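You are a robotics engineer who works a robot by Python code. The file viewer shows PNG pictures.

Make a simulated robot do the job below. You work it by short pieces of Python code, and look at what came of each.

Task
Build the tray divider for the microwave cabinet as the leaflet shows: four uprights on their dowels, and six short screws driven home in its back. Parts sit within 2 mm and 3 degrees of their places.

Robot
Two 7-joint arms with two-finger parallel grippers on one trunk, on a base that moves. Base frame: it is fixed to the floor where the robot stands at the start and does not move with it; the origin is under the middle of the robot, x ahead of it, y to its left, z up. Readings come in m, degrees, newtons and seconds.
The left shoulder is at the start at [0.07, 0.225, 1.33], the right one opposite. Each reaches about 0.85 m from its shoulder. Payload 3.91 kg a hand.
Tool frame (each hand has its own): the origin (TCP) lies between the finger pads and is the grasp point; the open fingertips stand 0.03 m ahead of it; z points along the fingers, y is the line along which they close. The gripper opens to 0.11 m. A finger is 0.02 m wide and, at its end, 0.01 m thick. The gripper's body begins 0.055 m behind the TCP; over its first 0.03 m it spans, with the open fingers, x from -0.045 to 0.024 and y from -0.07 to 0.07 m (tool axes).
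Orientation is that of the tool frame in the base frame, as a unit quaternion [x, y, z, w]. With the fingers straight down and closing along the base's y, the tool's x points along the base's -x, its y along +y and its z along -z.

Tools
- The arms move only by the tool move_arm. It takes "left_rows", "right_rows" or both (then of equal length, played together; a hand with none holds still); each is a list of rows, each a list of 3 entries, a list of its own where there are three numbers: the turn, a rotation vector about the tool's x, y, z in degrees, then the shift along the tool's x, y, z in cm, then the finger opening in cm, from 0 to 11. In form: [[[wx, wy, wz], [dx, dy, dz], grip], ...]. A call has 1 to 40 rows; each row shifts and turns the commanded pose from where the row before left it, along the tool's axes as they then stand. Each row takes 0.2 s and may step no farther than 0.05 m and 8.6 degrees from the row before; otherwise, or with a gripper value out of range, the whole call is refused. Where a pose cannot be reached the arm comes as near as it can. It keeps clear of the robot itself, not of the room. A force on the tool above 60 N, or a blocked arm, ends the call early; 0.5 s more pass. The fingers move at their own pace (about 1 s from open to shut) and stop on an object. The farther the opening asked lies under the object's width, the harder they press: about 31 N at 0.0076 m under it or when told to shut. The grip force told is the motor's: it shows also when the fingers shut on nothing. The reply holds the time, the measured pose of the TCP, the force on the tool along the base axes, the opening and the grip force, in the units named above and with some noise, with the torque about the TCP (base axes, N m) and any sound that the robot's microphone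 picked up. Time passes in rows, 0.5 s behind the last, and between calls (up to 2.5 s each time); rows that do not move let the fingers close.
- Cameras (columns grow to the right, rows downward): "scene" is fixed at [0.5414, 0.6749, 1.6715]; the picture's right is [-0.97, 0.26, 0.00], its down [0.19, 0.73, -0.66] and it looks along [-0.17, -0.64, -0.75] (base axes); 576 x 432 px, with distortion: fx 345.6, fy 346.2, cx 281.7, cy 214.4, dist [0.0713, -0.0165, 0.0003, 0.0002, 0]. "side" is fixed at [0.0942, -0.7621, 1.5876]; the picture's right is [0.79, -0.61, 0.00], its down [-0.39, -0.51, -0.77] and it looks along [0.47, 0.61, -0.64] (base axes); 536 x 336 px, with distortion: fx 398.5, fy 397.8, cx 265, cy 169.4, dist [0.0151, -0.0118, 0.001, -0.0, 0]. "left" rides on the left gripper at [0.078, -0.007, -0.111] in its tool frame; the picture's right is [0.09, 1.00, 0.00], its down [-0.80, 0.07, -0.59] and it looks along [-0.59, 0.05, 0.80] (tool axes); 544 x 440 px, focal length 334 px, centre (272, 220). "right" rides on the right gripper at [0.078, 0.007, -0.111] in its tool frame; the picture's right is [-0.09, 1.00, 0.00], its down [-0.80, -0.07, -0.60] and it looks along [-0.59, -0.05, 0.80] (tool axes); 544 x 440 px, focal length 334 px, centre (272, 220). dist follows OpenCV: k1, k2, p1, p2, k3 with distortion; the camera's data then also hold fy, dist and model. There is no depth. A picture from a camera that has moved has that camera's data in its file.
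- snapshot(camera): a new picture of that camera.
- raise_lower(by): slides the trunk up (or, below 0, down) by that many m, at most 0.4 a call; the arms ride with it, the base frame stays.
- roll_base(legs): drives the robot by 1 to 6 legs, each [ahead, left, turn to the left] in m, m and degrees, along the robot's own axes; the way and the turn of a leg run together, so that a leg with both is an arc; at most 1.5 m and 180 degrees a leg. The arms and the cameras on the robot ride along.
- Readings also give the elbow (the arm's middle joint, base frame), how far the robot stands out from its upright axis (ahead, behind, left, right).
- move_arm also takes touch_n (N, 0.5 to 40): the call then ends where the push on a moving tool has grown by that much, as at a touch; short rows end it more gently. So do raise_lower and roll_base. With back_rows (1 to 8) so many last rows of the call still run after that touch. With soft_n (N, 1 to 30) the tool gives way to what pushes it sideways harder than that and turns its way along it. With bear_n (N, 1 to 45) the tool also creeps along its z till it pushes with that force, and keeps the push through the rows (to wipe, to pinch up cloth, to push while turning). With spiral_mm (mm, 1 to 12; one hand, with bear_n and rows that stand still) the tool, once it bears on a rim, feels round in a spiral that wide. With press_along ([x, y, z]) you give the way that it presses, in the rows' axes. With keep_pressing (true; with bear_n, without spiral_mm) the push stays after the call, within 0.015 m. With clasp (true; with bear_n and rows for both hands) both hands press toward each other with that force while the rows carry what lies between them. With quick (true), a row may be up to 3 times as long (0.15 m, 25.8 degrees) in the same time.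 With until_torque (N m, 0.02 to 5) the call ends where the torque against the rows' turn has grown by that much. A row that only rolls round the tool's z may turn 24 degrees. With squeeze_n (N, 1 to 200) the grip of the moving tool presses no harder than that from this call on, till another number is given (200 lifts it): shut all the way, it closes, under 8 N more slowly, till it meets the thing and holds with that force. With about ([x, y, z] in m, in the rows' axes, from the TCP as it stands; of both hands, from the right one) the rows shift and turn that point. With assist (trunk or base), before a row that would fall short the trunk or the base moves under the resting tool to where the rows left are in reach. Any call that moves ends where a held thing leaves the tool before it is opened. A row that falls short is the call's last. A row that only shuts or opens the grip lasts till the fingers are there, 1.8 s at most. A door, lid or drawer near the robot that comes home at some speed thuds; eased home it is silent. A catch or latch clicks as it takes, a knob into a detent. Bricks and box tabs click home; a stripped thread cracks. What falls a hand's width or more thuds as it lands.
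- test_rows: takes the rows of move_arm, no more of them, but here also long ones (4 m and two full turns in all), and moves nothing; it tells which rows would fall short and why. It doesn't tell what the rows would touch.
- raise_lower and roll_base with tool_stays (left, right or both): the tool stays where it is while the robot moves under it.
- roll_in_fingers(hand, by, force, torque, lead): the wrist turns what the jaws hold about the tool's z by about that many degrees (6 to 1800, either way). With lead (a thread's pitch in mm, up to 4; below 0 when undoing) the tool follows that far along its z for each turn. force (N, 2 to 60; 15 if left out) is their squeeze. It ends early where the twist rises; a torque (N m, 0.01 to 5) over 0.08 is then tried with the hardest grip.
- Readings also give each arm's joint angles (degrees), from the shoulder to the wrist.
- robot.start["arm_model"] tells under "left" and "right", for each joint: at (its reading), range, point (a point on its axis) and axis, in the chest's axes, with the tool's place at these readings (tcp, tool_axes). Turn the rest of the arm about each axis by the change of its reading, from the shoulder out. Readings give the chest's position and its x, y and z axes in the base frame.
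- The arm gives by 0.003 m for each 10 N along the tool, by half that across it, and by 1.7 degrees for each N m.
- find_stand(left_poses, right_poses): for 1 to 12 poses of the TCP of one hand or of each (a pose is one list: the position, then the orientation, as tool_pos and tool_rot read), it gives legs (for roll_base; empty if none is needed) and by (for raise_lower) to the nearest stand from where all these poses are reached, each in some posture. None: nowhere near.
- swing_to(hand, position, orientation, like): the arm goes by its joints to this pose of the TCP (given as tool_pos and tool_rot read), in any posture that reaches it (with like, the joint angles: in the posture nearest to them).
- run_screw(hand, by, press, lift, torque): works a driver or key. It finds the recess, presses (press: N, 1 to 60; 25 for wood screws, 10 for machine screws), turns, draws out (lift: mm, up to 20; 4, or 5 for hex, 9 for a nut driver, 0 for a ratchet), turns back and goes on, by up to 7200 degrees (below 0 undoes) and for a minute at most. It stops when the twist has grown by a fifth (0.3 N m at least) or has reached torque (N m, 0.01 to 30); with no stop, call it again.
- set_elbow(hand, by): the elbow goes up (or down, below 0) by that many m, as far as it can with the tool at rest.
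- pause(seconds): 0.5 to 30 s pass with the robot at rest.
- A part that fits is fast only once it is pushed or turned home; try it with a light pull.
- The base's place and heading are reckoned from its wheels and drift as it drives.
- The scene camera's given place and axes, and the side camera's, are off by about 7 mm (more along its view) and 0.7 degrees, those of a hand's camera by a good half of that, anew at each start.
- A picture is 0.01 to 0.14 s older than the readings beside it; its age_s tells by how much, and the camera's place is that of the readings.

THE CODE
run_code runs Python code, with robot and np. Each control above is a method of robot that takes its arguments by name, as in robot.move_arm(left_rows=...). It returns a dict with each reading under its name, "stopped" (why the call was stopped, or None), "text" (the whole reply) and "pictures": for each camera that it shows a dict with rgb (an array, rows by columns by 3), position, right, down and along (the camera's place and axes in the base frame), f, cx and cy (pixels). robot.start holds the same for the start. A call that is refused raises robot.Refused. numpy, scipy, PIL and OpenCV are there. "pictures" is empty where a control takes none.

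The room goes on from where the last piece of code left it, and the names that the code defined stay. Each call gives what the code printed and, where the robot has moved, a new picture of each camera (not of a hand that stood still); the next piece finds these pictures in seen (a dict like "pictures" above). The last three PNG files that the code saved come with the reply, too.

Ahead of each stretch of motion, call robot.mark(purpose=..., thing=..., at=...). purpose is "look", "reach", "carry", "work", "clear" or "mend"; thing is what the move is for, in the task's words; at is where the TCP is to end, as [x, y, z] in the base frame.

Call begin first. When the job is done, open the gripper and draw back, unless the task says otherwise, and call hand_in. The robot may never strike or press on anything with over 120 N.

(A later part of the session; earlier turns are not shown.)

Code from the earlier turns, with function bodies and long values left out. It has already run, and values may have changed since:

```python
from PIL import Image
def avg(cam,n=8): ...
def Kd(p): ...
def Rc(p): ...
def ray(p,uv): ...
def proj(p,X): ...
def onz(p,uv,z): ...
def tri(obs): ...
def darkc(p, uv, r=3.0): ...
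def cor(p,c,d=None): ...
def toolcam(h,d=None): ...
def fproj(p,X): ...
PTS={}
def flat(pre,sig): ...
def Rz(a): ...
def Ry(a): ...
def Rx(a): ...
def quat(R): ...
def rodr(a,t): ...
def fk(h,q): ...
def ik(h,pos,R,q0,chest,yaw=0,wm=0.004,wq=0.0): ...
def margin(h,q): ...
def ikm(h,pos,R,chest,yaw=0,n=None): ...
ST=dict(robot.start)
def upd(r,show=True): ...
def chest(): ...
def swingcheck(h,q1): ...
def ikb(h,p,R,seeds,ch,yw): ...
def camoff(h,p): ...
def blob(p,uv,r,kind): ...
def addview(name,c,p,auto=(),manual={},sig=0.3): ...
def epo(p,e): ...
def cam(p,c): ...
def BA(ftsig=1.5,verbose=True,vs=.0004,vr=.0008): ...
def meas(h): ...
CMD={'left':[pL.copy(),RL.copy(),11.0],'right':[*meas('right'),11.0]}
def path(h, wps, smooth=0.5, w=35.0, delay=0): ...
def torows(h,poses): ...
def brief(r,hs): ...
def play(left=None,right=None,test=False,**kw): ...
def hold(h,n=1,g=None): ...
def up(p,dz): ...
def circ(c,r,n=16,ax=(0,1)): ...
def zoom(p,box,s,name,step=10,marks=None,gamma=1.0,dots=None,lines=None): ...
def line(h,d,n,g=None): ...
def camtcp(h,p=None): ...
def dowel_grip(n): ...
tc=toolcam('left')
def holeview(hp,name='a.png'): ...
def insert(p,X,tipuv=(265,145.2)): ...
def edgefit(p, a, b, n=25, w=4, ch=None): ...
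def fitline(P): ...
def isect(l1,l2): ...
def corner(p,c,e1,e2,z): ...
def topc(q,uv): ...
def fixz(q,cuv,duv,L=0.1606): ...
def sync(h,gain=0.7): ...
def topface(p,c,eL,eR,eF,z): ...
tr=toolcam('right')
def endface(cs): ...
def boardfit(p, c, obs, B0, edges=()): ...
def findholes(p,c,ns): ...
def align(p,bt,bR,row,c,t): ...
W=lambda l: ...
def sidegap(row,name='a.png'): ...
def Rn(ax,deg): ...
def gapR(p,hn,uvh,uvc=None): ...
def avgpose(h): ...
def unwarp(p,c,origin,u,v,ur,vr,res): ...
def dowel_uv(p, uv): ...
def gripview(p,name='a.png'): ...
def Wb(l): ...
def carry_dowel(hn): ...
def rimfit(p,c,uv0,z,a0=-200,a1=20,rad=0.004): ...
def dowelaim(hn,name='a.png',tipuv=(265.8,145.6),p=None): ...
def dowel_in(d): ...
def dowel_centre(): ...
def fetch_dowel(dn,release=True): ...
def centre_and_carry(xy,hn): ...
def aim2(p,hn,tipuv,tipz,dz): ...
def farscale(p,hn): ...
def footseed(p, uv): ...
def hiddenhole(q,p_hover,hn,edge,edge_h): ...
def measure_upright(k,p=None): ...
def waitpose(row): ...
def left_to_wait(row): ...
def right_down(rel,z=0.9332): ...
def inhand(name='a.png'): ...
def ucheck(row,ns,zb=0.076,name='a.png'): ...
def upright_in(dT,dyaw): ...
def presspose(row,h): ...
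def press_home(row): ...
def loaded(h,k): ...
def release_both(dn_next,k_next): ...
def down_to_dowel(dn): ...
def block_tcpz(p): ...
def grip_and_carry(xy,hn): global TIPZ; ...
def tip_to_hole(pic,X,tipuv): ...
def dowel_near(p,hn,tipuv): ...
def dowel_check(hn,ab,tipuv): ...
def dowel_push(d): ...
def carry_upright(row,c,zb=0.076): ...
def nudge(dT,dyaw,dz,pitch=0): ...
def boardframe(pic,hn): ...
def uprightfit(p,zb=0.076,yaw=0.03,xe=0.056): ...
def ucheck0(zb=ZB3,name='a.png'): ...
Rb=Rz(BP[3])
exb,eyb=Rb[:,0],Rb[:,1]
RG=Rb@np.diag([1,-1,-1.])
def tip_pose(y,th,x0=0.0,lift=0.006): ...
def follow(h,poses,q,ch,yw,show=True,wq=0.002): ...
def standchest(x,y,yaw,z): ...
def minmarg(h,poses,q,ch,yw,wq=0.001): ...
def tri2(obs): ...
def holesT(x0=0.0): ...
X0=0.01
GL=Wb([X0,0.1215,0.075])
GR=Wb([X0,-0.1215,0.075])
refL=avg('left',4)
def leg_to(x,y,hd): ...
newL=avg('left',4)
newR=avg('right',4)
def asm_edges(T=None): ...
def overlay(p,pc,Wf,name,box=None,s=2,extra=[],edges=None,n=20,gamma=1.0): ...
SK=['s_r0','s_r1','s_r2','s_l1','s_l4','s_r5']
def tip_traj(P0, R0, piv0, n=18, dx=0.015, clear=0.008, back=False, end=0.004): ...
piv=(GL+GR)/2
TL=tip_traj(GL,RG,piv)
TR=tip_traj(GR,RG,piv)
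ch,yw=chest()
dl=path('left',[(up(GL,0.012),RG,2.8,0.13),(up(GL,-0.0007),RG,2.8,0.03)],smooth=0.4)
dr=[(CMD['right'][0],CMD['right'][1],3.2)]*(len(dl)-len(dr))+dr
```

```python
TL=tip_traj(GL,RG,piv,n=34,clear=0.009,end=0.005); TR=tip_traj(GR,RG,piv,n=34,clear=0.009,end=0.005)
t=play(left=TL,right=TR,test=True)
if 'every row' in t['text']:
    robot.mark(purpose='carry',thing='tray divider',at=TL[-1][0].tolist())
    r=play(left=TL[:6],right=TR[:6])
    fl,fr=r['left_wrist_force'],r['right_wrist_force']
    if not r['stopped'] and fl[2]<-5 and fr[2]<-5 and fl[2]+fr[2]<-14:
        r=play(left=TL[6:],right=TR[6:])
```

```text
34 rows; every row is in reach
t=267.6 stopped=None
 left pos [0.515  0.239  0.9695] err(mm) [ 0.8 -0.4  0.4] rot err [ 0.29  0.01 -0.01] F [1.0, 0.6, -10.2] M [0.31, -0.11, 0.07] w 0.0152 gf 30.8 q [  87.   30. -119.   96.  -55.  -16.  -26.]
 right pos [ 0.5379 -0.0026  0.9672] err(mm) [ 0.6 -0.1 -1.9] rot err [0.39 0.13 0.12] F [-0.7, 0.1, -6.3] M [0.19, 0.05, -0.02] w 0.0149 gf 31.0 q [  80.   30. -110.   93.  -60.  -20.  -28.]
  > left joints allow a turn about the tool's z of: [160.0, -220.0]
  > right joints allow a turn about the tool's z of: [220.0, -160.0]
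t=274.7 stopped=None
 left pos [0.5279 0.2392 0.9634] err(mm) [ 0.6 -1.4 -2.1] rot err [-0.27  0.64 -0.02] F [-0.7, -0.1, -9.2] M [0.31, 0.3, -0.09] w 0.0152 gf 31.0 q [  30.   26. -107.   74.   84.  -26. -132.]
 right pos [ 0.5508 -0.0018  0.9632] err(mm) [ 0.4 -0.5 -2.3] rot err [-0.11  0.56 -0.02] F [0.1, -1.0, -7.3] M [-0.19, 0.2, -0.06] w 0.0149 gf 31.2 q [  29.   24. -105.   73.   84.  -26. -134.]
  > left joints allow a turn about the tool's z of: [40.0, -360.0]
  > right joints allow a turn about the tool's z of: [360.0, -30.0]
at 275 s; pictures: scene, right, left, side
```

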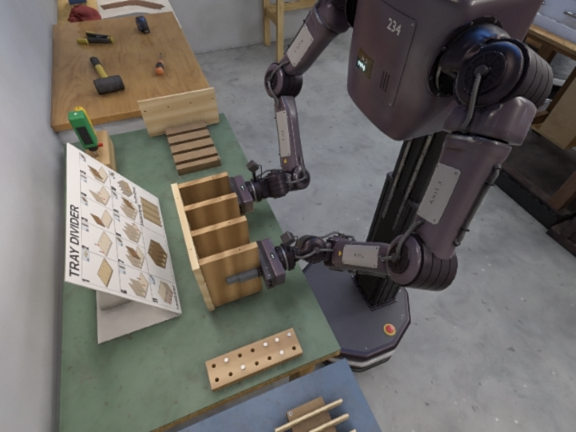

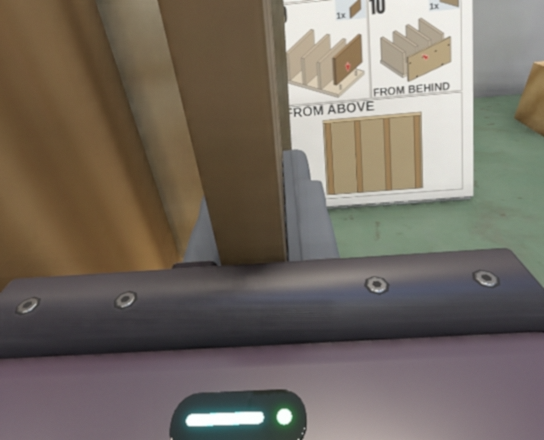

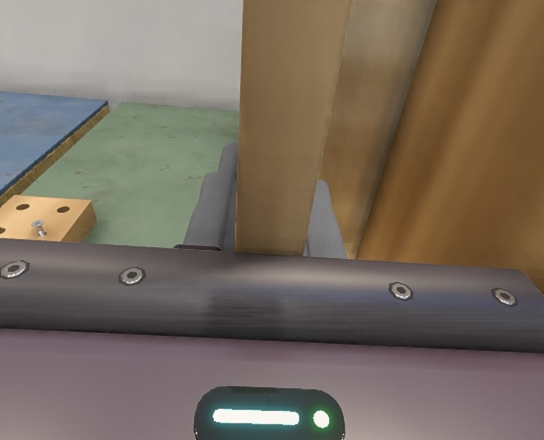

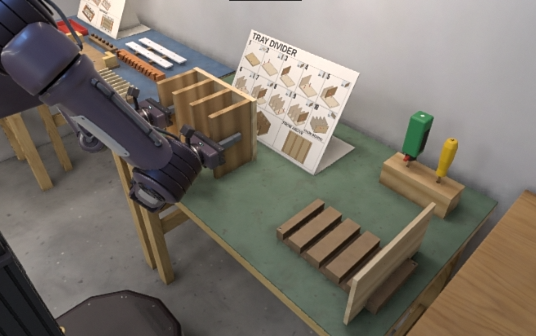

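```python
robot.mark(purpose='carry',thing='tray divider',at=up(CMD['left'][0],-0.005).tolist())
r=play(left=line('left',[0,0,-0.0052],4),right=line('right',[0,0,-0.0052],4))
print(r['left_wrist_force'],r['right_wrist_force'])
TIPL=[CMD['left'][0].copy(),CMD['left'][1].copy()]; TIPR=[CMD['right'][0].copy(),CMD['right'][1].copy()]
def RT(th): return Rn(eyb,-th)@RG
# stand for the fetch
DRV=np.array([0.8795,-0.3448,1.077]); BK=np.array([0.5969,-0.5156,1.002])
for (x,y,hd) in [(0.22,-0.28,-25),(0.22,-0.25,-30),(0.24,-0.24,-30),(0.20,-0.30,-25),(0.24,-0.2,-35),(0.23,-0.28,-15)]:
    chx=np.array([x+0.005,y,1.41]); o=[]
    for z in (1.022,1.12):
        q,e,el=ikm('left',np.r_[DRV[:2],z],RG,chx,hd); o.append((round(margin('left',q)) if e<0.001 else -round(e*1000),q.round(0)))
    for R_ in (RG,Rz(180)@RG):
        q,e,el=ikm('right',np.r_[BK[:2],0.975],R_,chx,hd); o.append((round(margin('right',q)) if e<0.001 else -round(e*1000),q.round(0)))
    print(x,y,hd,'leg dist %.3f'%np.hypot(0.475-x,-0.555-y),o)
```

```text
t=275.9 stopped=None
 left pos [0.5272 0.2415 0.9614] err(mm) [-0.1  0.9  1.1] rot err [-0.05 -0.57 -0.18] F [0.9, 3.7, -4.2] M [0.41, -0.17, 0.13] w 0.0152 gf 31.2 q [  25.   26.  -99.   72.   81.  -20. -133.]
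 right pos [ 0.5498 -0.0021  0.96  ] err(mm) [-0.6 -0.8 -0.3] rot err [ 0.11 -0.56 -0.02] F [2.0, -2.2, 0.0] M [-0.21, 0.16, -0.06] w 0.0149 gf 30.7 q [  24.   23.  -97.   71.   81.  -19. -135.]
  > left joints allow a turn about the tool's z of: [40.0, -360.0]
  > right joints allow a turn about the tool's z of: [360.0, -40.0]
[0.9, 3.7, -4.2] [2.0, -2.2, 0.0]
0.22 -0.28 -25 leg dist 0.375 [(17, array([  86.,   16., -117.,   44.,  -67.,   18.,  -28.])), (14, array([ 101.,   19., -125.,   56.,  -70.,   26.,  -22.])), (20, array([  83.,   17., -114.,   88.,  -64.,   -6.,  -49.])), (19, array([  82.,   18., -112.,   88.,  -65.,   -7.,  130.]))]
0.22 -0.25 -30 leg dist 0.398 [(17, array([  87.,   21., -117.,   47.,  -67.,   16.,  -25.])), (14, array([ 102.,   23., -125.,   58.,  -70.,   25.,  -19.])), (20, array([  83.,   14., -114.,   83.,  -64.,   -4.,  -56.])), (19, array([  82.,   14., -113.,   83.,  -65.,   -4.,  123.]))]
0.24 -0.24 -30 leg dist 0.393 [(18, array([  87.,   22., -116.,   53.,  -66.,   14.,  -20.])), (15, array([ 103.,   24., -124.,   64.,  -69.,   23.,  -14.])), (20, array([  83.,   18., -114.,   88.,  -64.,   -5.,  -56.])), (19, array([  82.,   18., -113.,   87.,  -65.,   -6.,  124.]))]
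0.2 -0.3 -25 leg dist 0.375 [(16, array([  85.,   16., -118.,   37.,  -68.,   20.,  -33.])), (14, array([ 100.,   19., -126.,   50.,  -70.,   28.,  -27.])), (20, array([  83.,   12., -114.,   83.,  -64.,   -4.,  -49.])), (19, array([  82.,   12., -112.,   83.,  -65.,   -5.,  130.]))]
0.24 -0.2 -35 leg dist 0.426 [(17, array([  87.,   24., -116.,   53.,  -67.,   14.,  -17.])), (15, array([ 103.,   26., -124.,   63.,  -69.,   23.,  -12.])), (20, array([  83.,   15., -114.,   81.,  -64.,   -3.,  -64.])), (20, array([  82.,   15., -113.,   80.,  -64.,   -3.,  116.]))]
0.23 -0.28 -15 leg dist 0.368 [(13, array([  84.,   -7., -134.,   23.,  -63.,   36.,  -28.])), (14, array([  98.,   -1., -129.,   38.,  -70.,   35.,  -27.])), (20, array([  82.,   33., -113.,  100.,  -64.,  -11.,  -45.])), (19, array([  80.,   34., -111.,  100.,  -65.,  -12.,  134.]))]
at 276 s; pictures: scene, right, left, side
```

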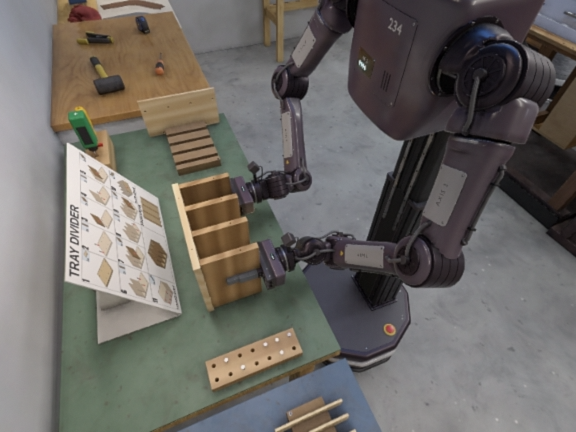

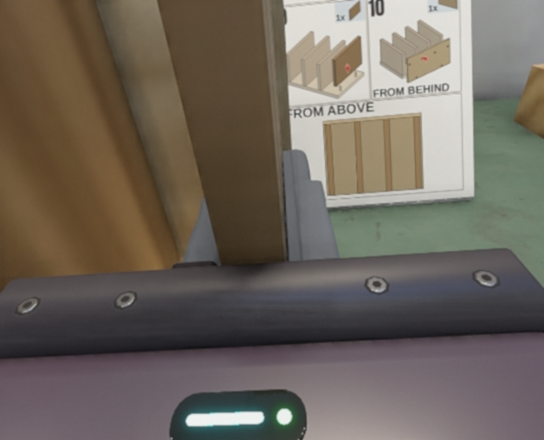

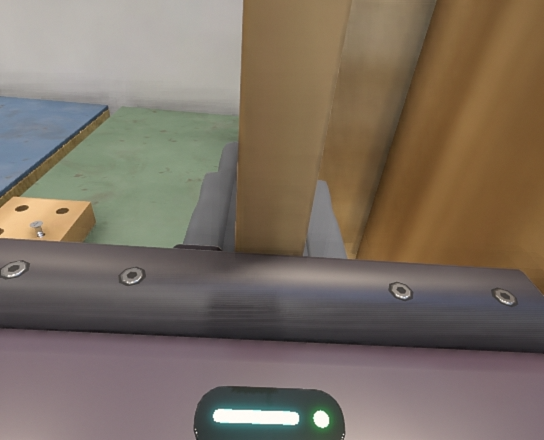

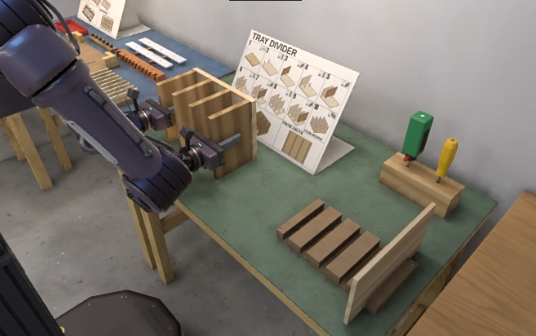

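```python
S2=(0.235,-0.22,-32.0)
def to_robot(P,R,S):
    Y=Rz(S[2]); return Y.T@(np.array(P)-[S[0],S[1],0]),Y.T@R
def from_robot(P,R,S):
    Y=Rz(S[2]); return Y@P+[S[0],S[1],0],Y@R
S1=tuple(ST['robot x, y, heading'])
RD=Rz(4.5)@np.diag([1,-1,-1.]); RK=Rz(5.9)@np.diag([1,-1,-1.])
tl,tlR=from_robot(*to_robot(np.r_[DRV[:2]+[-0.025,0.01],1.185],RD,S2),S1)
tr_,trR=from_robot(*to_robot(np.r_[BK[:2]+[0,0.045],1.11],RK,S2),S1)
print(tl,tr_)
def exit_path(h,g,endP,endR):
    p=CMD[h][0]
    return path(h,[(None,None,3.2,0.1,0.7),(p-0.012*exb+[0,0,0.01],None,3.2,0.05),(np.r_[(p-0.010*exb)[:2],1.07],RT(80),3.2,0.12),(np.r_[(p+0.04*exb)[:2],1.115],RT(50),3.2,0.12,1.3),(np.r_[(p+0.05*exb)[:2],1.125],RT(22),g,0.12,1.2),(endP,endR,g,0.14)],smooth=0.6,w=30)
pl_=exit_path('left',6.0,tl,tlR); pr_=exit_path('right',3.2,tr_,trR)
t=play(left=pl_,right=pr_,test=True)
ch,yw=chest()
follow('left',[(p,R) for p,R,_ in pl_[3::3]],np.array(ST['left_joint angles']),ch,yw);
follow('right',[(p,R) for p,R,_ in pr_[3::3]],np.array(ST['right_joint angles']),ch,yw);
if 'every row' in t['text'] and len(pl_)<=40:
    robot.mark(purpose='clear',thing='tray divider',at=tl.tolist())
    r=play(left=pl_,right=pr_)
```

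```text
[0.6048 0.3492 1.185 ] [0.4821 0.0851 1.11  ]
32 rows; every row is in reach
left [0.527 0.241 0.96 ] q [  11.   26.  -76.   76.   69.   -6. -141.] e 0.0000 m 15 elbow [0.14 0.41 1.13]
left [0.516 0.24  0.981] q [   6.   28.  -70.   85.   66.   -5. -147.] e 0.0000 m 18 elbow [0.12 0.42 1.13]
left [0.517 0.24  1.05 ] q [  10.   37.  -72.  106.   65.  -22. -156.] e 0.0001 m 16 elbow [0.13 0.46 1.16]
left [0.534 0.241 1.085] q [  26.   44.  -81.  115.   62.  -47. -151.] e 0.0001 m 21 elbow [0.18 0.5  1.2 ]
left [0.557 0.243 1.106] q [  24.   46.  -59.  120.   21.  -65. -130.] e 0.0001 m 24 elbow [0.17 0.5  1.21]
left [0.57  0.245 1.118] q [  10.   20.  -23.  117.  -18.  -79. -133.] e 0.0001 m 27 elbow [0.15 0.39 1.13]
left [0.575 0.245 1.123] q [  14.   -1.   -7.  109.  -33.  -96. -140.] e 0.0001 m 19 elbow [0.18 0.29 1.12]
left [0.583 0.269 1.138] q [  22.   -7.   -2.  102.  -24. -109. -146.] e 0.0001 m 6 elbow [0.23 0.27 1.13]
left [0.595 0.312 1.164] q [  30.   -0.   -4.   94.   -0. -114. -152.] e 0.0193 m 1 elbow [0.26 0.3  1.15]
left [0.605 0.348 1.184] q [  38.    1.    1.   83.   -0. -114. -145.] e 0.0519 m 1 elbow [0.29 0.31 1.18]
right [ 0.55  -0.001  0.96 ] q [  11.   22.  -76.   75.   69.   -5. -143.] e 0.0000 m 15 elbow [ 0.21 -0.25  1.12]
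right [ 0.539 -0.002  0.982] q [   7.   25.  -71.   84.   67.   -5. -150.] e 0.0001 m 17 elbow [ 0.19 -0.26  1.13]
right [ 0.54  -0.002  1.052] q [  11.   33.  -73.  105.   66.  -23. -159.] e 0.0001 m 13 elbow [ 0.21 -0.3   1.15]
right [ 0.558 -0.001  1.086] q [  29.   40.  -84.  114.   65.  -49. -155.] e 0.0001 m 17 elbow [ 0.27 -0.32  1.19]
right [0.581 0.002 1.106] q [  27.   42.  -64.  118.   26.  -68. -134.] e 0.0001 m 26 elbow [ 0.27 -0.33  1.2 ]
right [0.593 0.003 1.118] q [  13.   20.  -29.  115.  -11.  -81. -135.] e 0.0001 m 29 elbow [ 0.23 -0.24  1.13]
right [0.598 0.003 1.123] q [  15.   -0.  -13.  108.  -28.  -97. -140.] e 0.0001 m 18 elbow [ 0.23 -0.14  1.12]
right [0.572 0.023 1.121] q [  16.  -10.  -10.  105.  -27. -108. -153.] e 0.0002 m 7 elbow [ 0.23 -0.09  1.12]
right [0.523 0.057 1.115] q [  13.  -10.  -18.  106.  -16. -114. -171.] e 0.0100 m 1 elbow [ 0.22 -0.09  1.12]
right [0.483 0.084 1.11 ] q [   8.  -14.  -20.  105.  -26. -114. -171.] e 0.0434 m 1 elbow [ 0.19 -0.07  1.12]
t=288.3 stopped=None
 left pos [0.604  0.351  1.1869] err(mm) [-0.8  1.8  1.9] rot err [-0.25  0.03 -0.11] F [0.0, 0.4, -0.3] M [0.0, 0.0, -0.01] w 0.0599 gf 0.0 q [ 113.   30. -121.   74.  -77.   24.  -12.]
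 right pos [0.479  0.0847 1.1094] err(mm) [-3.1 -0.4 -0.6] rot err [ 0.21  0.08 -0.13] F [-1.1, 1.2, -0.5] M [0.02, 0.01, 0.01] w 0.0321 gf 0.0 q [ 105.   15. -112.  101.  -69.   10.  -42.]
  > left joints allow a turn about the tool's z of: [170.0, -180.0]
  > right joints allow a turn about the tool's z of: [220.0, -150.0]
at 288 s; pictures: scene, right, left, side
```

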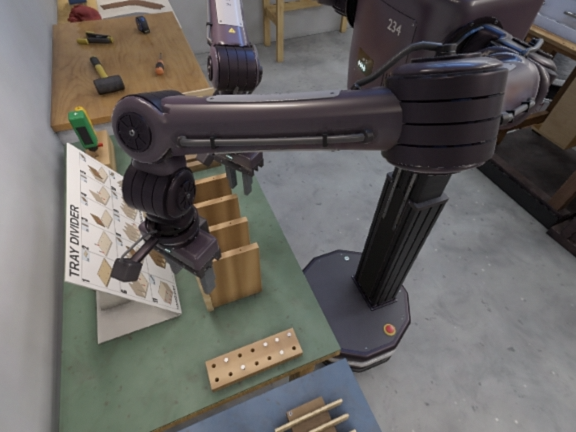

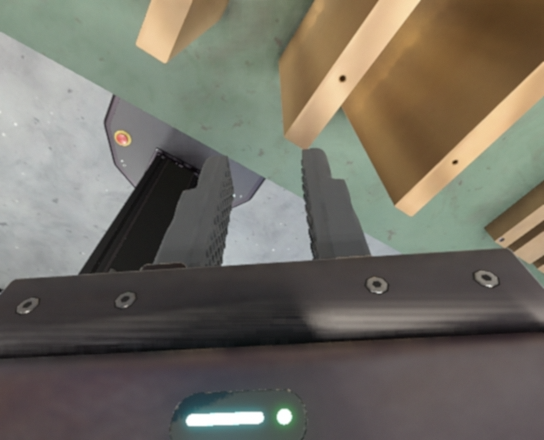

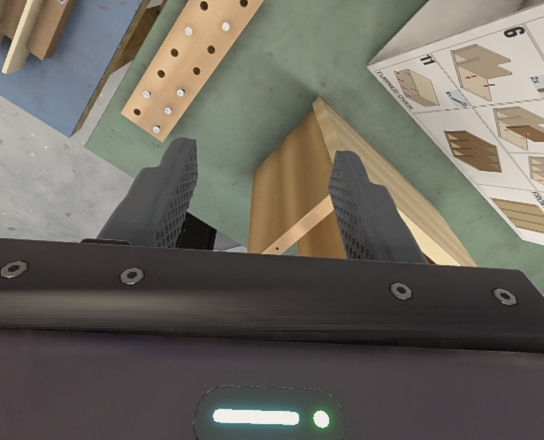

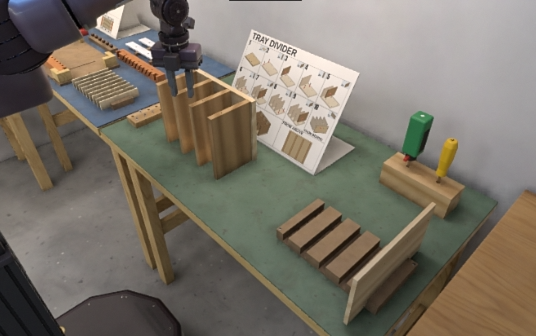

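```python
sync('left',1.0); sync('right',1.0)
vL=avg('left',6); vR=avg('right',6); sd=avg('side',6); sc=avg('scene',6)
# tipped frame: local (x,y,z) -> world
OT=piv+exb*0.015; OT=np.r_[OT[:2],0.8505+0.1+X0]
def Wt(l): 
    l=np.array(l); return OT+Rn(eyb,-90)@Rb@(l-[X0,0,0.075])
pr=cor(vR,'right'); pl=cor(vL,'left')
for p,pc,uv in [(vR,pr,(342,78)),(vR,pr,(454.5,161.5)),(vL,pl,(277.5,248.5))]:
    u=blob(p,uv,5 if uv[0]>300 else 3,'hole'); X=onz(pc,u,1.0505); l=(Rn(eyb,-90)@Rb).T@(X-OT)+[X0,0,0.075]; print(u,X,l)
overlay(vR,pr,Wt,'a.png',box=(100,0,544,260),s=2.5)
zoom(vL,(360,20,544,200),6,'b.png')
lg=leg_to(*S2); print(lg)
for u in np.linspace(0,1,7):
    th=lg[2]*u; d=Rz(S1[2]+th/2)@np.array([lg[0]*u,lg[1]*u,0])*np.sinc(np.radians(th)/2/np.pi); S_=(S1[0]+d[0],S1[1]+d[1],S1[2]+th)
    pL,RL_=from_robot(*to_robot(*CMD['left'][:2],S1),S_); pR,_=from_robot(*to_robot(*CMD['right'][:2],S1),S_)
    print(np.round(S_,3),pL,pL+RL_@[0.1,0,-0.11],pR)
```

```text
[342.1426  78.1354] [0.5287 0.0785 1.0505] [ 0.1    -0.0401  0.0891]
[454.6702 161.7146] [ 0.536  -0.0025  1.0505] [ 0.1    -0.1213  0.0895]
[276.8696 248.1583] [0.5134 0.2396 1.0505] [0.1    0.1218 0.089 ]
[0.25775233729202024, -0.23708941609766093, -37.3]
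[0.042 0.065 5.3  ] [0.6051 0.3511 1.1866] [0.6797 0.4181 1.2963] [0.4791 0.0853 1.1098]
[ 0.087  0.027 -0.917] [0.6772 0.2507 1.1866] [0.7586 0.3092 1.2963] [0.5231 0.0001 1.1098]
[ 0.127 -0.015 -7.133] [0.738  0.143  1.1866] [0.8252 0.1924 1.2963] [ 0.5577 -0.0894  1.1098]
[  0.162  -0.062 -13.35 ] [0.7867 0.0294 1.1866] [0.8788 0.069  1.2963] [ 0.5823 -0.1821  1.1098]
[  0.192  -0.112 -19.567] [ 0.8229 -0.0888  1.1866] [ 0.9188 -0.0594  1.2963] [ 0.5968 -0.277   1.1098]
[  0.216  -0.165 -25.783] [ 0.8461 -0.2102  1.1866] [ 0.9445 -0.1914  1.2963] [ 0.6009 -0.3728  1.1098]
[  0.235  -0.22  -32.   ] [ 0.8559 -0.3335  1.1866] [ 0.9559 -0.3254  1.2963] [ 0.5946 -0.4686  1.1098]
at 288 s; pictures: a.png, b.png
```

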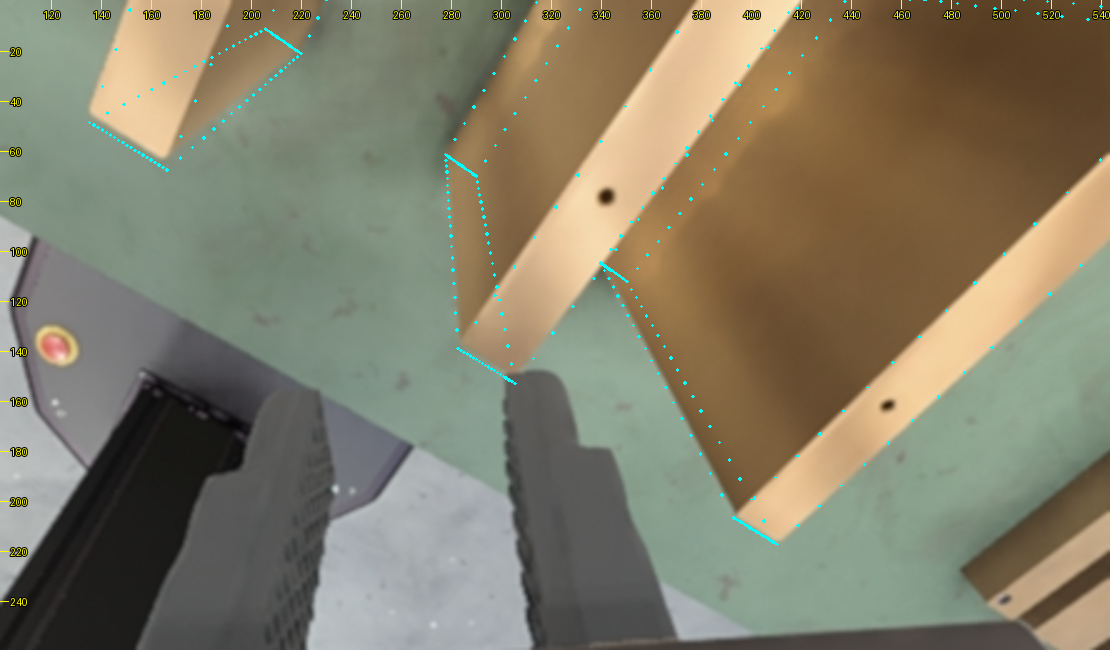

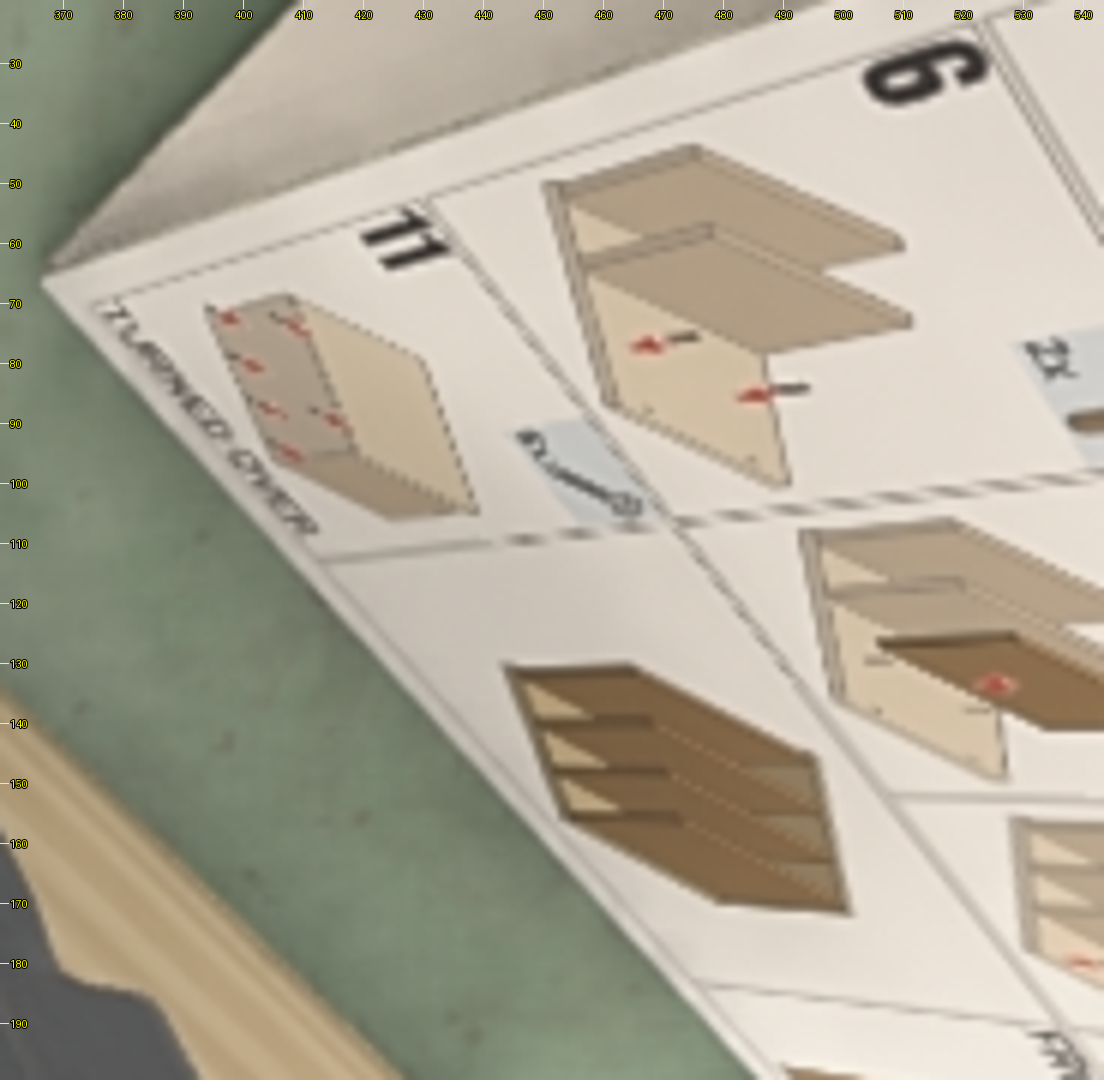

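```python
def drive(S,**kw):
    S0=tuple(ST['robot x, y, heading']); lg=leg_to(*S)
    r=upd(robot.roll_base(legs=[lg],**kw),False); S_=tuple(r['robot x, y, heading'])
    for h in ('left','right'):
        CMD[h][0],CMD[h][1]=from_robot(*to_robot(*CMD[h][:2],S0),S_)
    brief(r,['left','right']); print(S_,r['chest position'])
    for h in ('left','right'): sync(h,1.0)
    return r
robot.mark(purpose='reach',thing='electric driver',at=[0.856,-0.334,1.186])
r=drive(S2)
vL2=avg('left',8); vR2=avg('right',8)
zoom(vL2,(0,0,544,280),2,'a.png',step=20); zoom(vR2,(0,0,544,280),2,'b.png',step=20)
```

```text
t=291.4 stopped=None
 left pos [ 0.8615 -0.3324  1.1862] err(mm) [ 0.1  1.6 -0.4] rot err [ 0.09 -0.01 -0.09] F [-0.2, 0.2, -0.6] M [-0.01, -0.01, 0.02] w 0.0599 gf 0.0 q [ 113.   30. -121.   74.  -77.   24.  -12.]
 right pos [ 0.5993 -0.4658  1.1092] err(mm) [-0.1  1.9 -0.6] rot err [-0.1   0.05  0.02] F [-0.6, 0.6, -0.1] M [-0.01, 0.05, -0.01] w 0.0321 gf 0.1 q [ 105.   15. -112.  101.  -69.   10.  -42.]
(0.2411, -0.2173, -32.3) [0.2471, -0.2215, 1.4021]
at 291 s; pictures: scene, right, left, side, a.png, b.png
```

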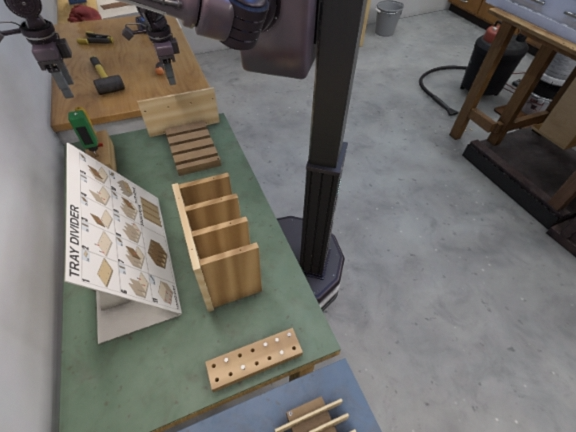

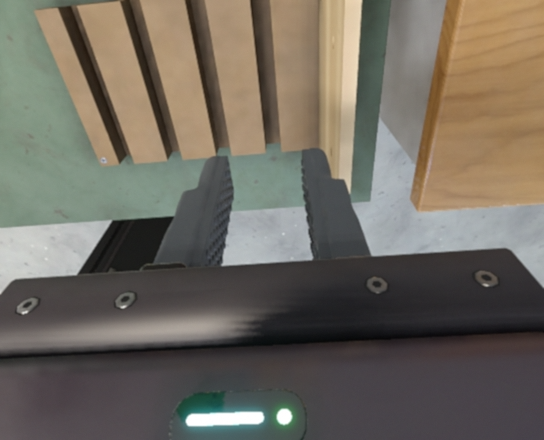

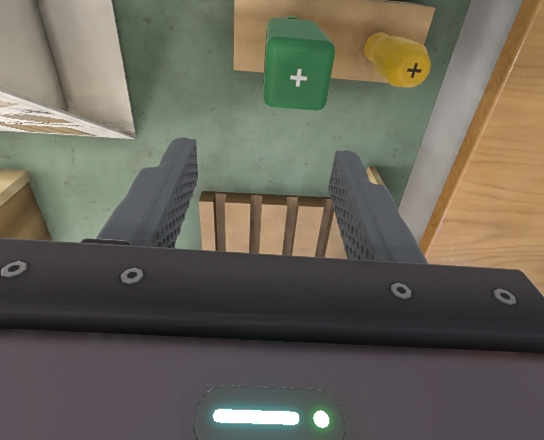

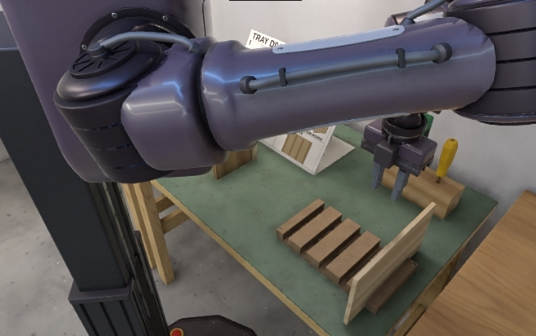

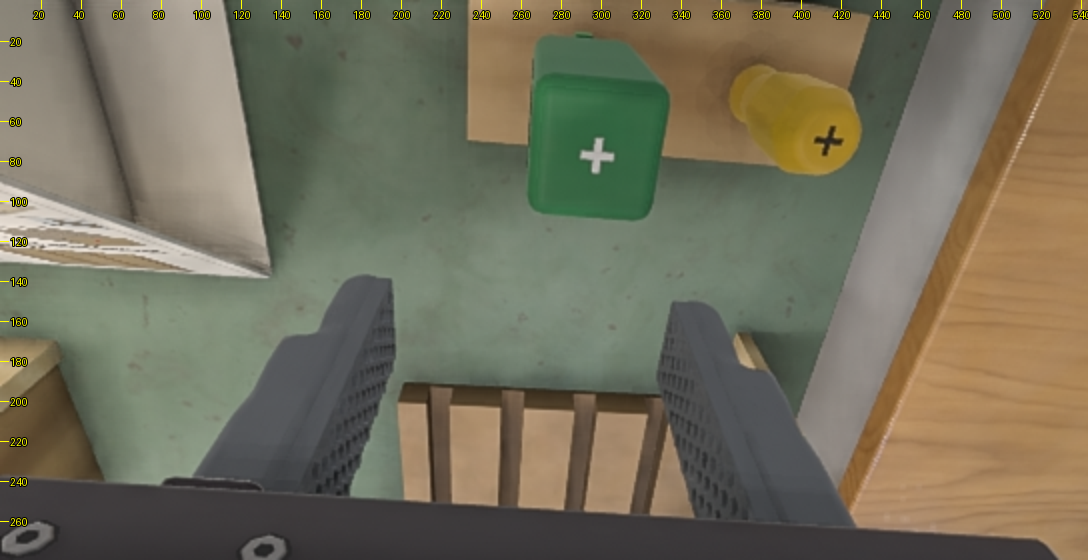

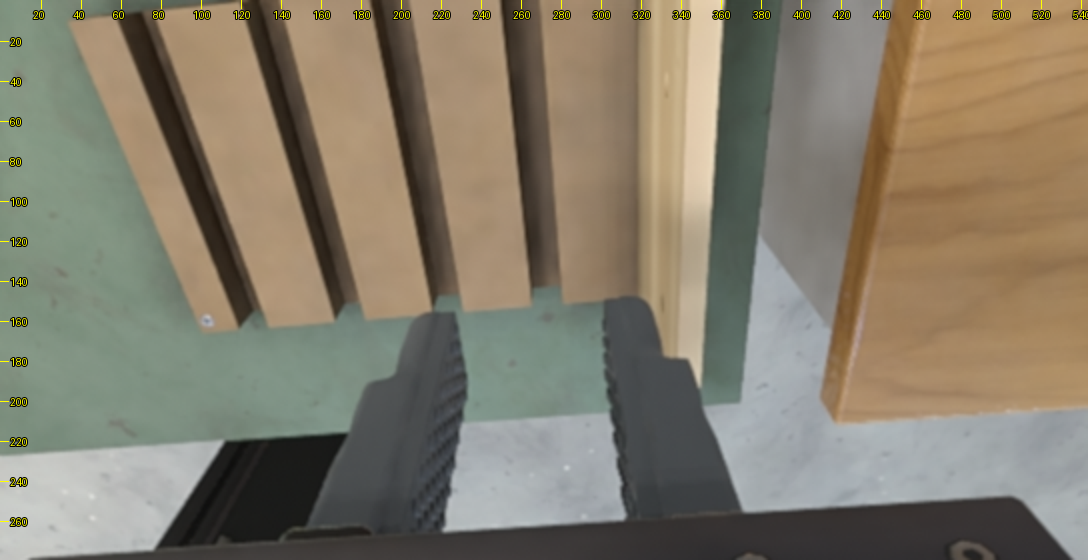

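```python
zoom(vL2,(255,5,345,115),9,'a.png',gamma=0.8)
pl=cor(vL2,'left'); pr=cor(vR2,'right')
from scipy.ndimage import map_coordinates
def planeview(p,pc,o,u,v,su,sv,res=0.0002,name=None,k=1.0):
    U,V=np.meshgrid(np.arange(su[0],su[1],res),np.arange(sv[0],sv[1],res)); X=o+U[...,None]*u+V[...,None]*v
    uv=fproj(pc,X); f=p['f32']; im=np.stack([map_coordinates(f[...,i],[uv[...,1],uv[...,0]],order=3,mode='constant') for i in range(3)],-1)
    if k!=1: m=np.median(im.reshape(-1,3),0); im=m+(im-m)*k
    im=np.clip(im,0,255).astype(np.uint8)
    if name: Image.fromarray(im).save(name)
    return im
cr=blob(vL2,(297.7,77),10,'screw'); print(cr,onz(pl,cr,1.077))
E1=edgefit(vL2,(270,106),(318,109),n=20,w=4,ch=lambda f:f[...,0]); l=fitline(E1); a,b=onz(pl,l[0]-20*l[1],1.074),onz(pl,l[0]+20*l[1],1.074); print('front edge',a,b,np.degrees(np.arctan2(*(b-a)[[1,0]])))
E2=edgefit(vL2,(263,55),(263.5,98),n=20,w=3,ch=lambda f:f[...,0]); l=fitline(E2); a,b=onz(pl,l[0]-20*l[1],1.074),onz(pl,l[0]+20*l[1],1.074); print('left edge',a,b,np.degrees(np.arctan2(*(b-a)[[1,0]])))
E3=edgefit(vL2,(333,52),(326,100),n=20,w=3,ch=lambda f:f[...,0]); l=fitline(E3); a,b=onz(pl,l[0]-20*l[1],1.074),onz(pl,l[0]+20*l[1],1.074); print('right edge',a,b,np.degrees(np.arctan2(*(b-a)[[1,0]])))
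print('block corner',onz(pl,(233,69.5),0.92),'block edge',onz(pl,(380,81),0.92))
for A,B in [((342.5,5),(340.5,85)),((361.5,5),(351,175))]:
    E=edgefit(vR2,A,B,n=25,w=3,ch=lambda f:f[...,2] if A[0]<350 else f[...,0]); l=fitline(E); a,b=onz(pr,E[0],1.002),onz(pr,E[-1],1.002); print('back edge',a,b,np.degrees(np.arctan2(*(a-b)[[1,0]])))
o=onz(pr,(342,40),1.002)
planeview(vR2,pr,o,-RK[:,0],np.array([0,0,-1.]),(-0.04,0.16),(-0.01,0.13),name='b.png',k=2.5);
sc=avg('scene',16); zoom(sc,(130,80,230,145),10,'c.png')
```

```text
[298.1461  77.4274] [ 0.8826 -0.3497  1.077 ]
front edge [ 0.8618 -0.3381  1.074 ] [ 0.8638 -0.3644  1.074 ] -85.65783537782889
left edge [ 0.8905 -0.3276  1.074 ] [ 0.8672 -0.3307  1.074 ] -172.42526627792648
right edge [ 0.8973 -0.3688  1.074 ] [ 0.8743 -0.3705  1.074 ] -175.6898511290611
block corner [ 0.8446 -0.2996  0.92  ] block edge [ 0.8574 -0.4554  0.92  ]
back edge [ 0.6612 -0.5082  1.002 ] [ 0.6196 -0.512   1.002 ] 5.243266005771352
back edge [ 0.6613 -0.5173  1.002 ] [ 0.557  -0.5269  1.002 ] 5.23378962168213
at 291 s; pictures: a.png, b.png, c.png
```

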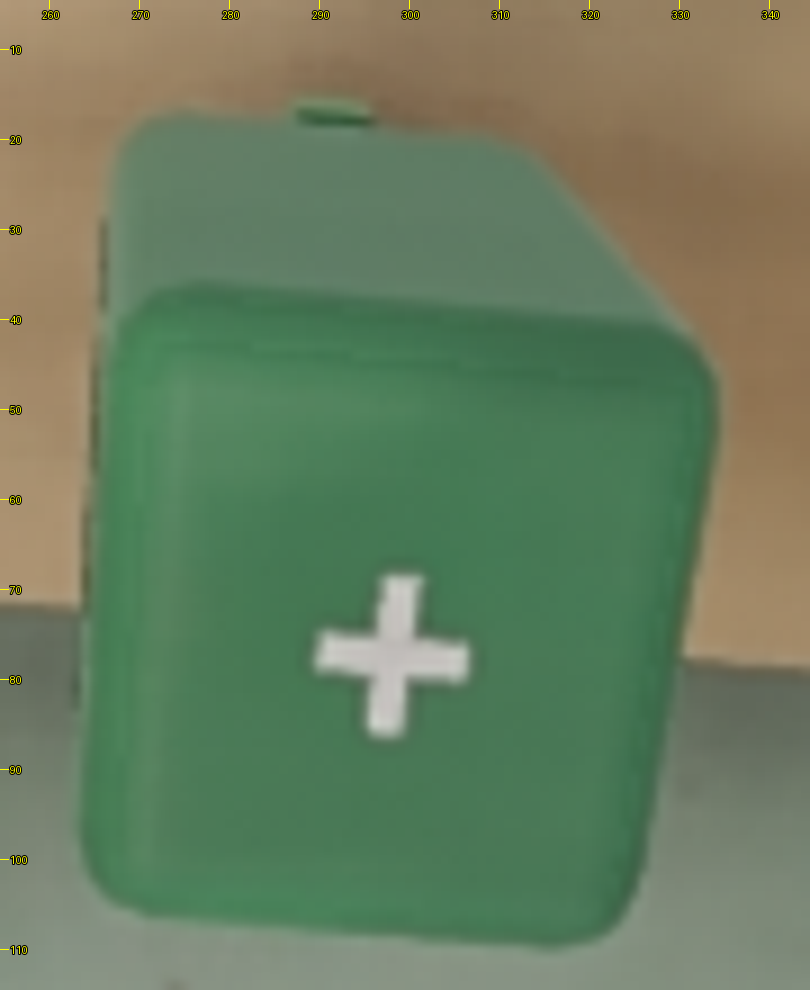

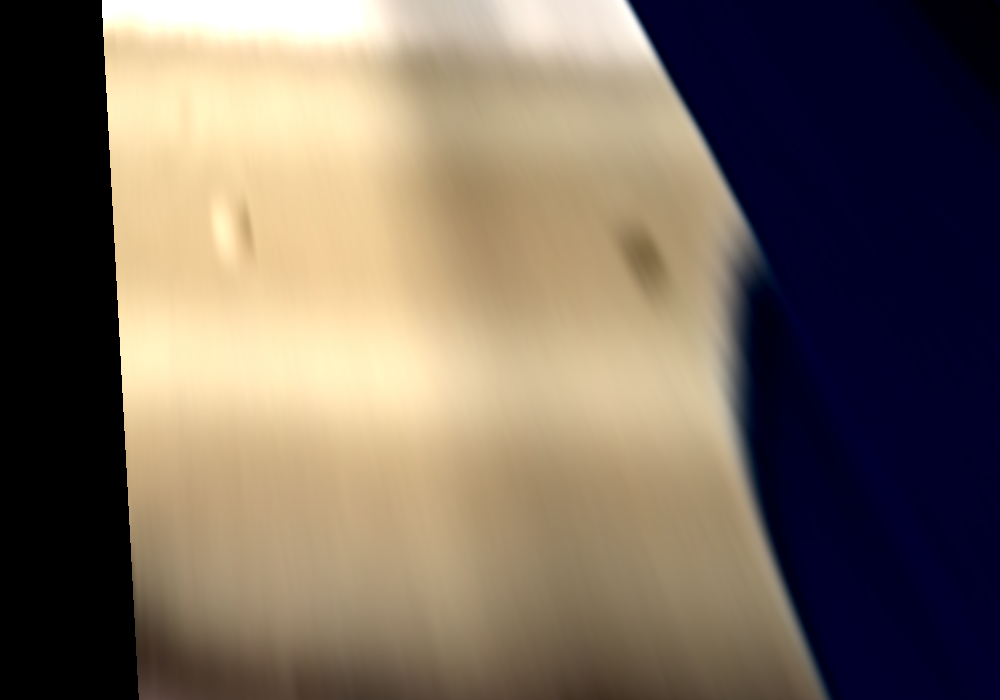

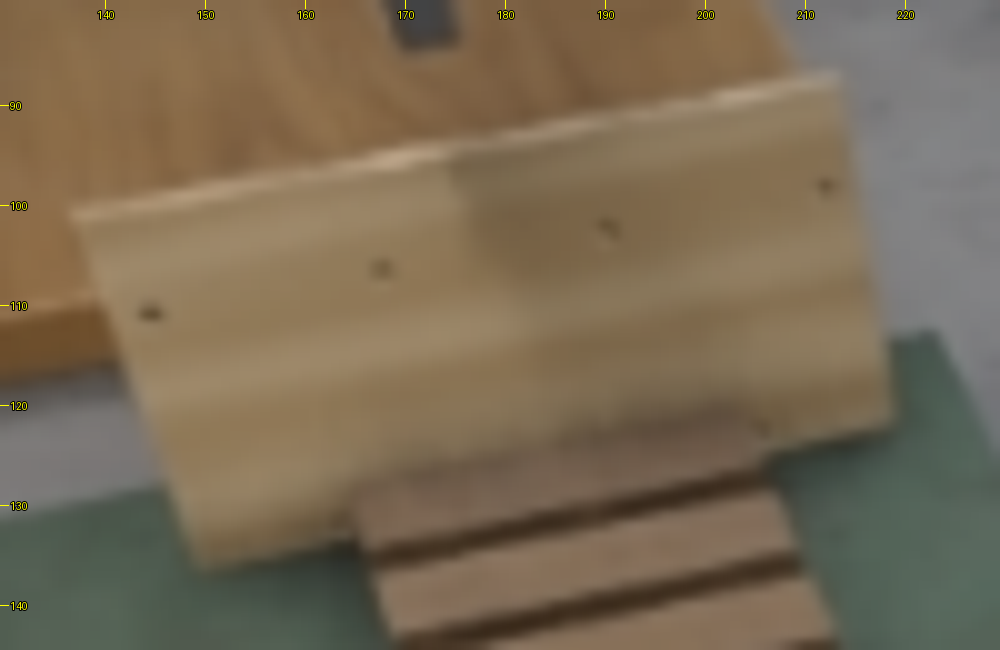

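```python
def camfrom(h,p,P=None,R=None):
    # hand picture with its pose taken from a given TCP pose (default: my commanded pose)
    P=CMD[h][0] if P is None else P; R=CMD[h][1] if R is None else R
    t=tc if h=='left' else tr; q=dict(p)
    q['position']=P+R@np.array(t['position'])
    for k in('right','down','along'): q[k]=R@np.array(t[k])
    return q
pl=camfrom('left',vL2); pr=camfrom('right',vR2)
print(pl['position'],cor(vL2,'left')['position'],pl['along'],cor(vL2,'left')['along'])
Dtop=onz(pl,cr,1.077); print('top',Dtop)
Eb=edgefit(vL2,(274,17),(285,17.8),n=6,w=2.5,ch=lambda f:f[...,0]); Eb2=edgefit(vL2,(298,19),(308,19.8),n=6,w=2.5,ch=lambda f:f[...,0])
print('bottom far edge',onz(pl,Eb.mean(0),0.971),onz(pl,Eb2.mean(0),0.971),'bar end',onz(pl,(291.3,15.5),0.956))
# back
Es=[]
for A,B in [((342.5,5),(340.5,85)),((361.5,5),(351,175))]:
    E=edgefit(vR2,A,B,n=25,w=3,ch=lambda f:f[...,2] if A[0]<350 else f[...,0]); Es.append(onz(pr,E,1.002))
l0=fitline(Es[0][:,:2]); l1=fitline(Es[1][:,:2]); tK=np.r_[l1[1]*np.sign(l1[1][0]),0]; nK=np.cross([0,0,1],tK); yawK=np.degrees(np.arctan2(tK[1],tK[0]))
def onplane(pc,uv,o,n):
    d=ray(pc,uv); c0=np.array(pc['position']); return c0+d*(((o-c0)@n)/(d@n))[...,None] if np.ndim(uv)>1 else c0+d*((o-c0)@n)/(d@n)
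zoom(vR2,(315,20,365,165),7,'a.png')
oK=np.r_[l0[0],1.002]
h1=onplane(pr,(332.7,41),oK,nK); h2=onplane(pr,(330.6,150.5),oK,nK); print(h1,h2,np.linalg.norm(h1-h2),yawK,(np.r_[l0[0]-l1[0],0])@nK)
```

```text
[ 0.9312 -0.3242  1.2932] [ 0.9311 -0.324   1.2936] [-0.5878 -0.0983 -0.803 ] [-0.5876 -0.0998 -0.803 ]
top [ 0.8827 -0.3497  1.077 ]
bottom far edge [ 0.9027 -0.3374  0.971 ] [ 0.9044 -0.3569  0.971 ] bar end [ 0.9043 -0.3479  0.956 ]
[ 0.6376 -0.51    0.9616] [ 0.557  -0.5175  0.9617] 0.08090518000029806 5.248685139594608 0.009220639607500459
at 291 s; pictures: a.png
```

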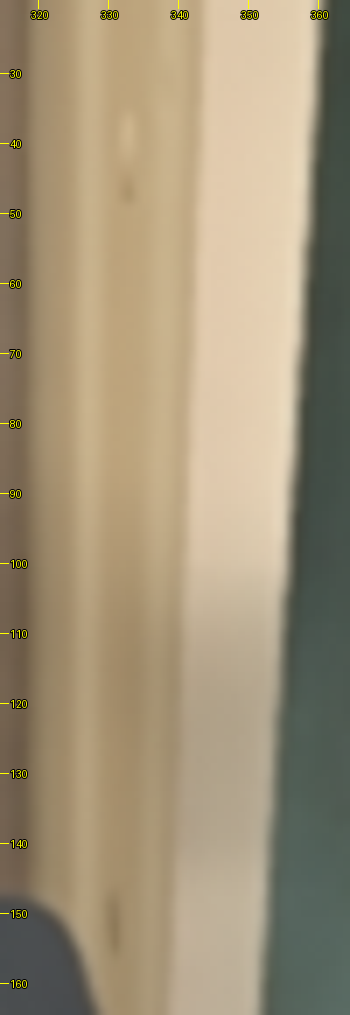

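```python
RD=Rz(4.8)@np.diag([1,-1,-1.]); RK=Rz(yawK)@np.diag([1,-1,-1.])
GD=np.r_[Dtop[:2],1.022]; GK=(h1+h2)/2-0.0046*nK; GK[2]=0.954
pl_=path('left',[(np.r_[GD[:2],1.135],RD,5.8,0.10),(up(GD,0.02),RD,5.8,0.11),(up(GD,0.006),RD,5.8,0.04)],smooth=0.45)
pr_=path('right',[(np.r_[GK[:2],1.06],RK,2.8,0.12),(GK,RK,2.8,0.10)],smooth=0.45)
t=play(left=pl_,right=pr_,test=True)
if 'every row' in t['text']:
    robot.mark(purpose='reach',thing='electric driver and back panel',at=GD.tolist())
    r=play(left=pl_,right=pr_)
vL3=avg('left',6); vR3=avg('right',6)
```

```text
12 rows; every row is in reach
t=294.0 stopped=None
 left pos [ 0.883  -0.3473  1.0298] err(mm) [0.3 2.4 1.8] rot err [-0.11 -0.   -0.21] F [0.1, -0.1, -0.3] M [-0.04, 0.0, 0.0] w 0.0579 gf 0.0 q [  94.   22. -125.   58.  -62.   20.  -13.]
 right pos [ 0.5984 -0.5165  0.9535] err(mm) [ 0.7  1.8 -0.5] rot err [-0.11 -0.01  0.25] F [0.2, 0.5, -0.2] M [0.0, 0.0, 0.05] w 0.0278 gf 0.1 q [  89.   14. -124.   86.  -55.    1.  -54.]
  > left joints allow a turn about the tool's z of: [170.0, -200.0]
  > right joints allow a turn about the tool's z of: [240.0, -130.0]
at 294 s; pictures: scene, right, left, side
```

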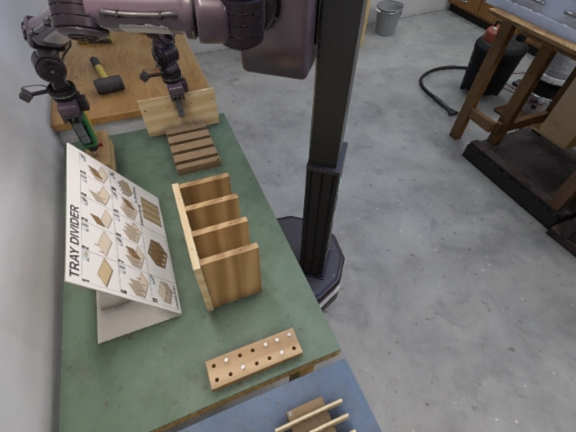

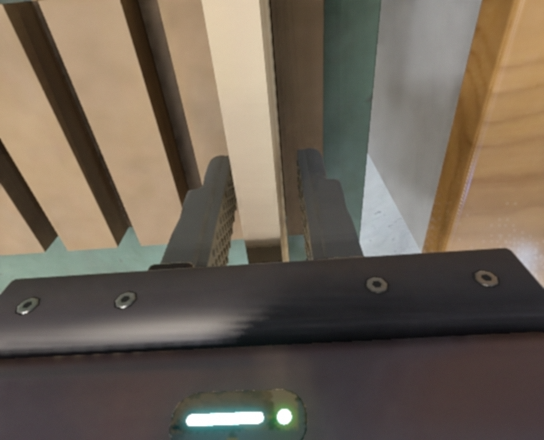

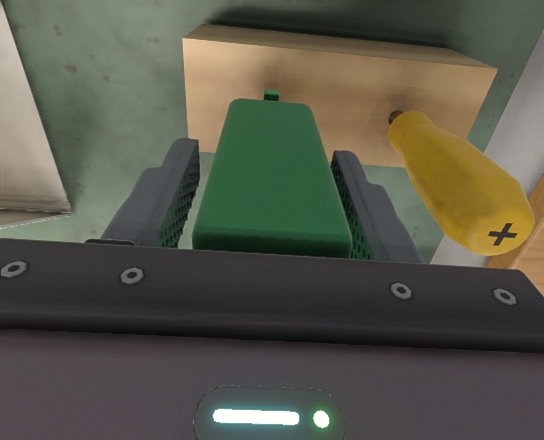

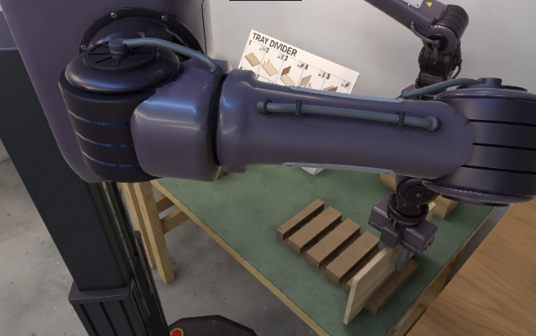

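```python
def toolcam(h,p): return camfrom(h,p,np.zeros(3),np.eye(3))
tl_=toolcam('left',vL3); tr2=toolcam('right',vR3)
gch=lambda f:f[...,0]
El=edgefit(vL3,(227,115),(216,150),n=15,w=3,ch=gch); Er=edgefit(vL3,(313,118),(322,152),n=15,w=3,ch=gch); Eb=edgefit(vL3,(238,98.5),(258,99.5),n=8,w=3,ch=gch)
zt=1.077-1.0288
print('bottom edge',onz(tl_,Eb.mean(0),-zt+0.107),'bar end',onz(tl_,(271.5,89.5),-zt+0.120))
for E in (El,Er): print(onplane(tl_,E[[0,-1]],np.array([0.0185,0,0]),np.array([1.,0,0])))
zoom(vL3,(180,70,370,265),5,'a.png',dots=np.vstack([El,Er,Eb]))
Ea=edgefit(vR3,(203,10),(222,140),n=20,w=4,ch=lambda f:f[...,2]); Ec=edgefit(vR3,(268,10),(281,200),n=20,w=4,ch=lambda f:f[...,2])
print(onz(tr2,Ea[[0,-1]],-0.048),onz(tr2,Ec[[0,-1]],-0.048))
zoom(vR3,(150,0,340,265),4,'b.png',dots=np.vstack([Ea,Ec]))
```

```text
bottom edge [ 0.0198 -0.0096  0.0588] bar end [0.0216 0.0018 0.0718]
[[ 0.0185 -0.018   0.0376]
 [ 0.0185 -0.0178  0.0014]]
[[0.0185 0.0214 0.0429]
 [0.0185 0.0214 0.0071]]
[[ 0.0705 -0.0019 -0.048 ]
 [ 0.0489 -0.002  -0.048 ]] [[ 0.0696  0.0086 -0.048 ]
 [ 0.0339  0.0084 -0.048 ]]
at 294 s; pictures: a.png, b.png
```

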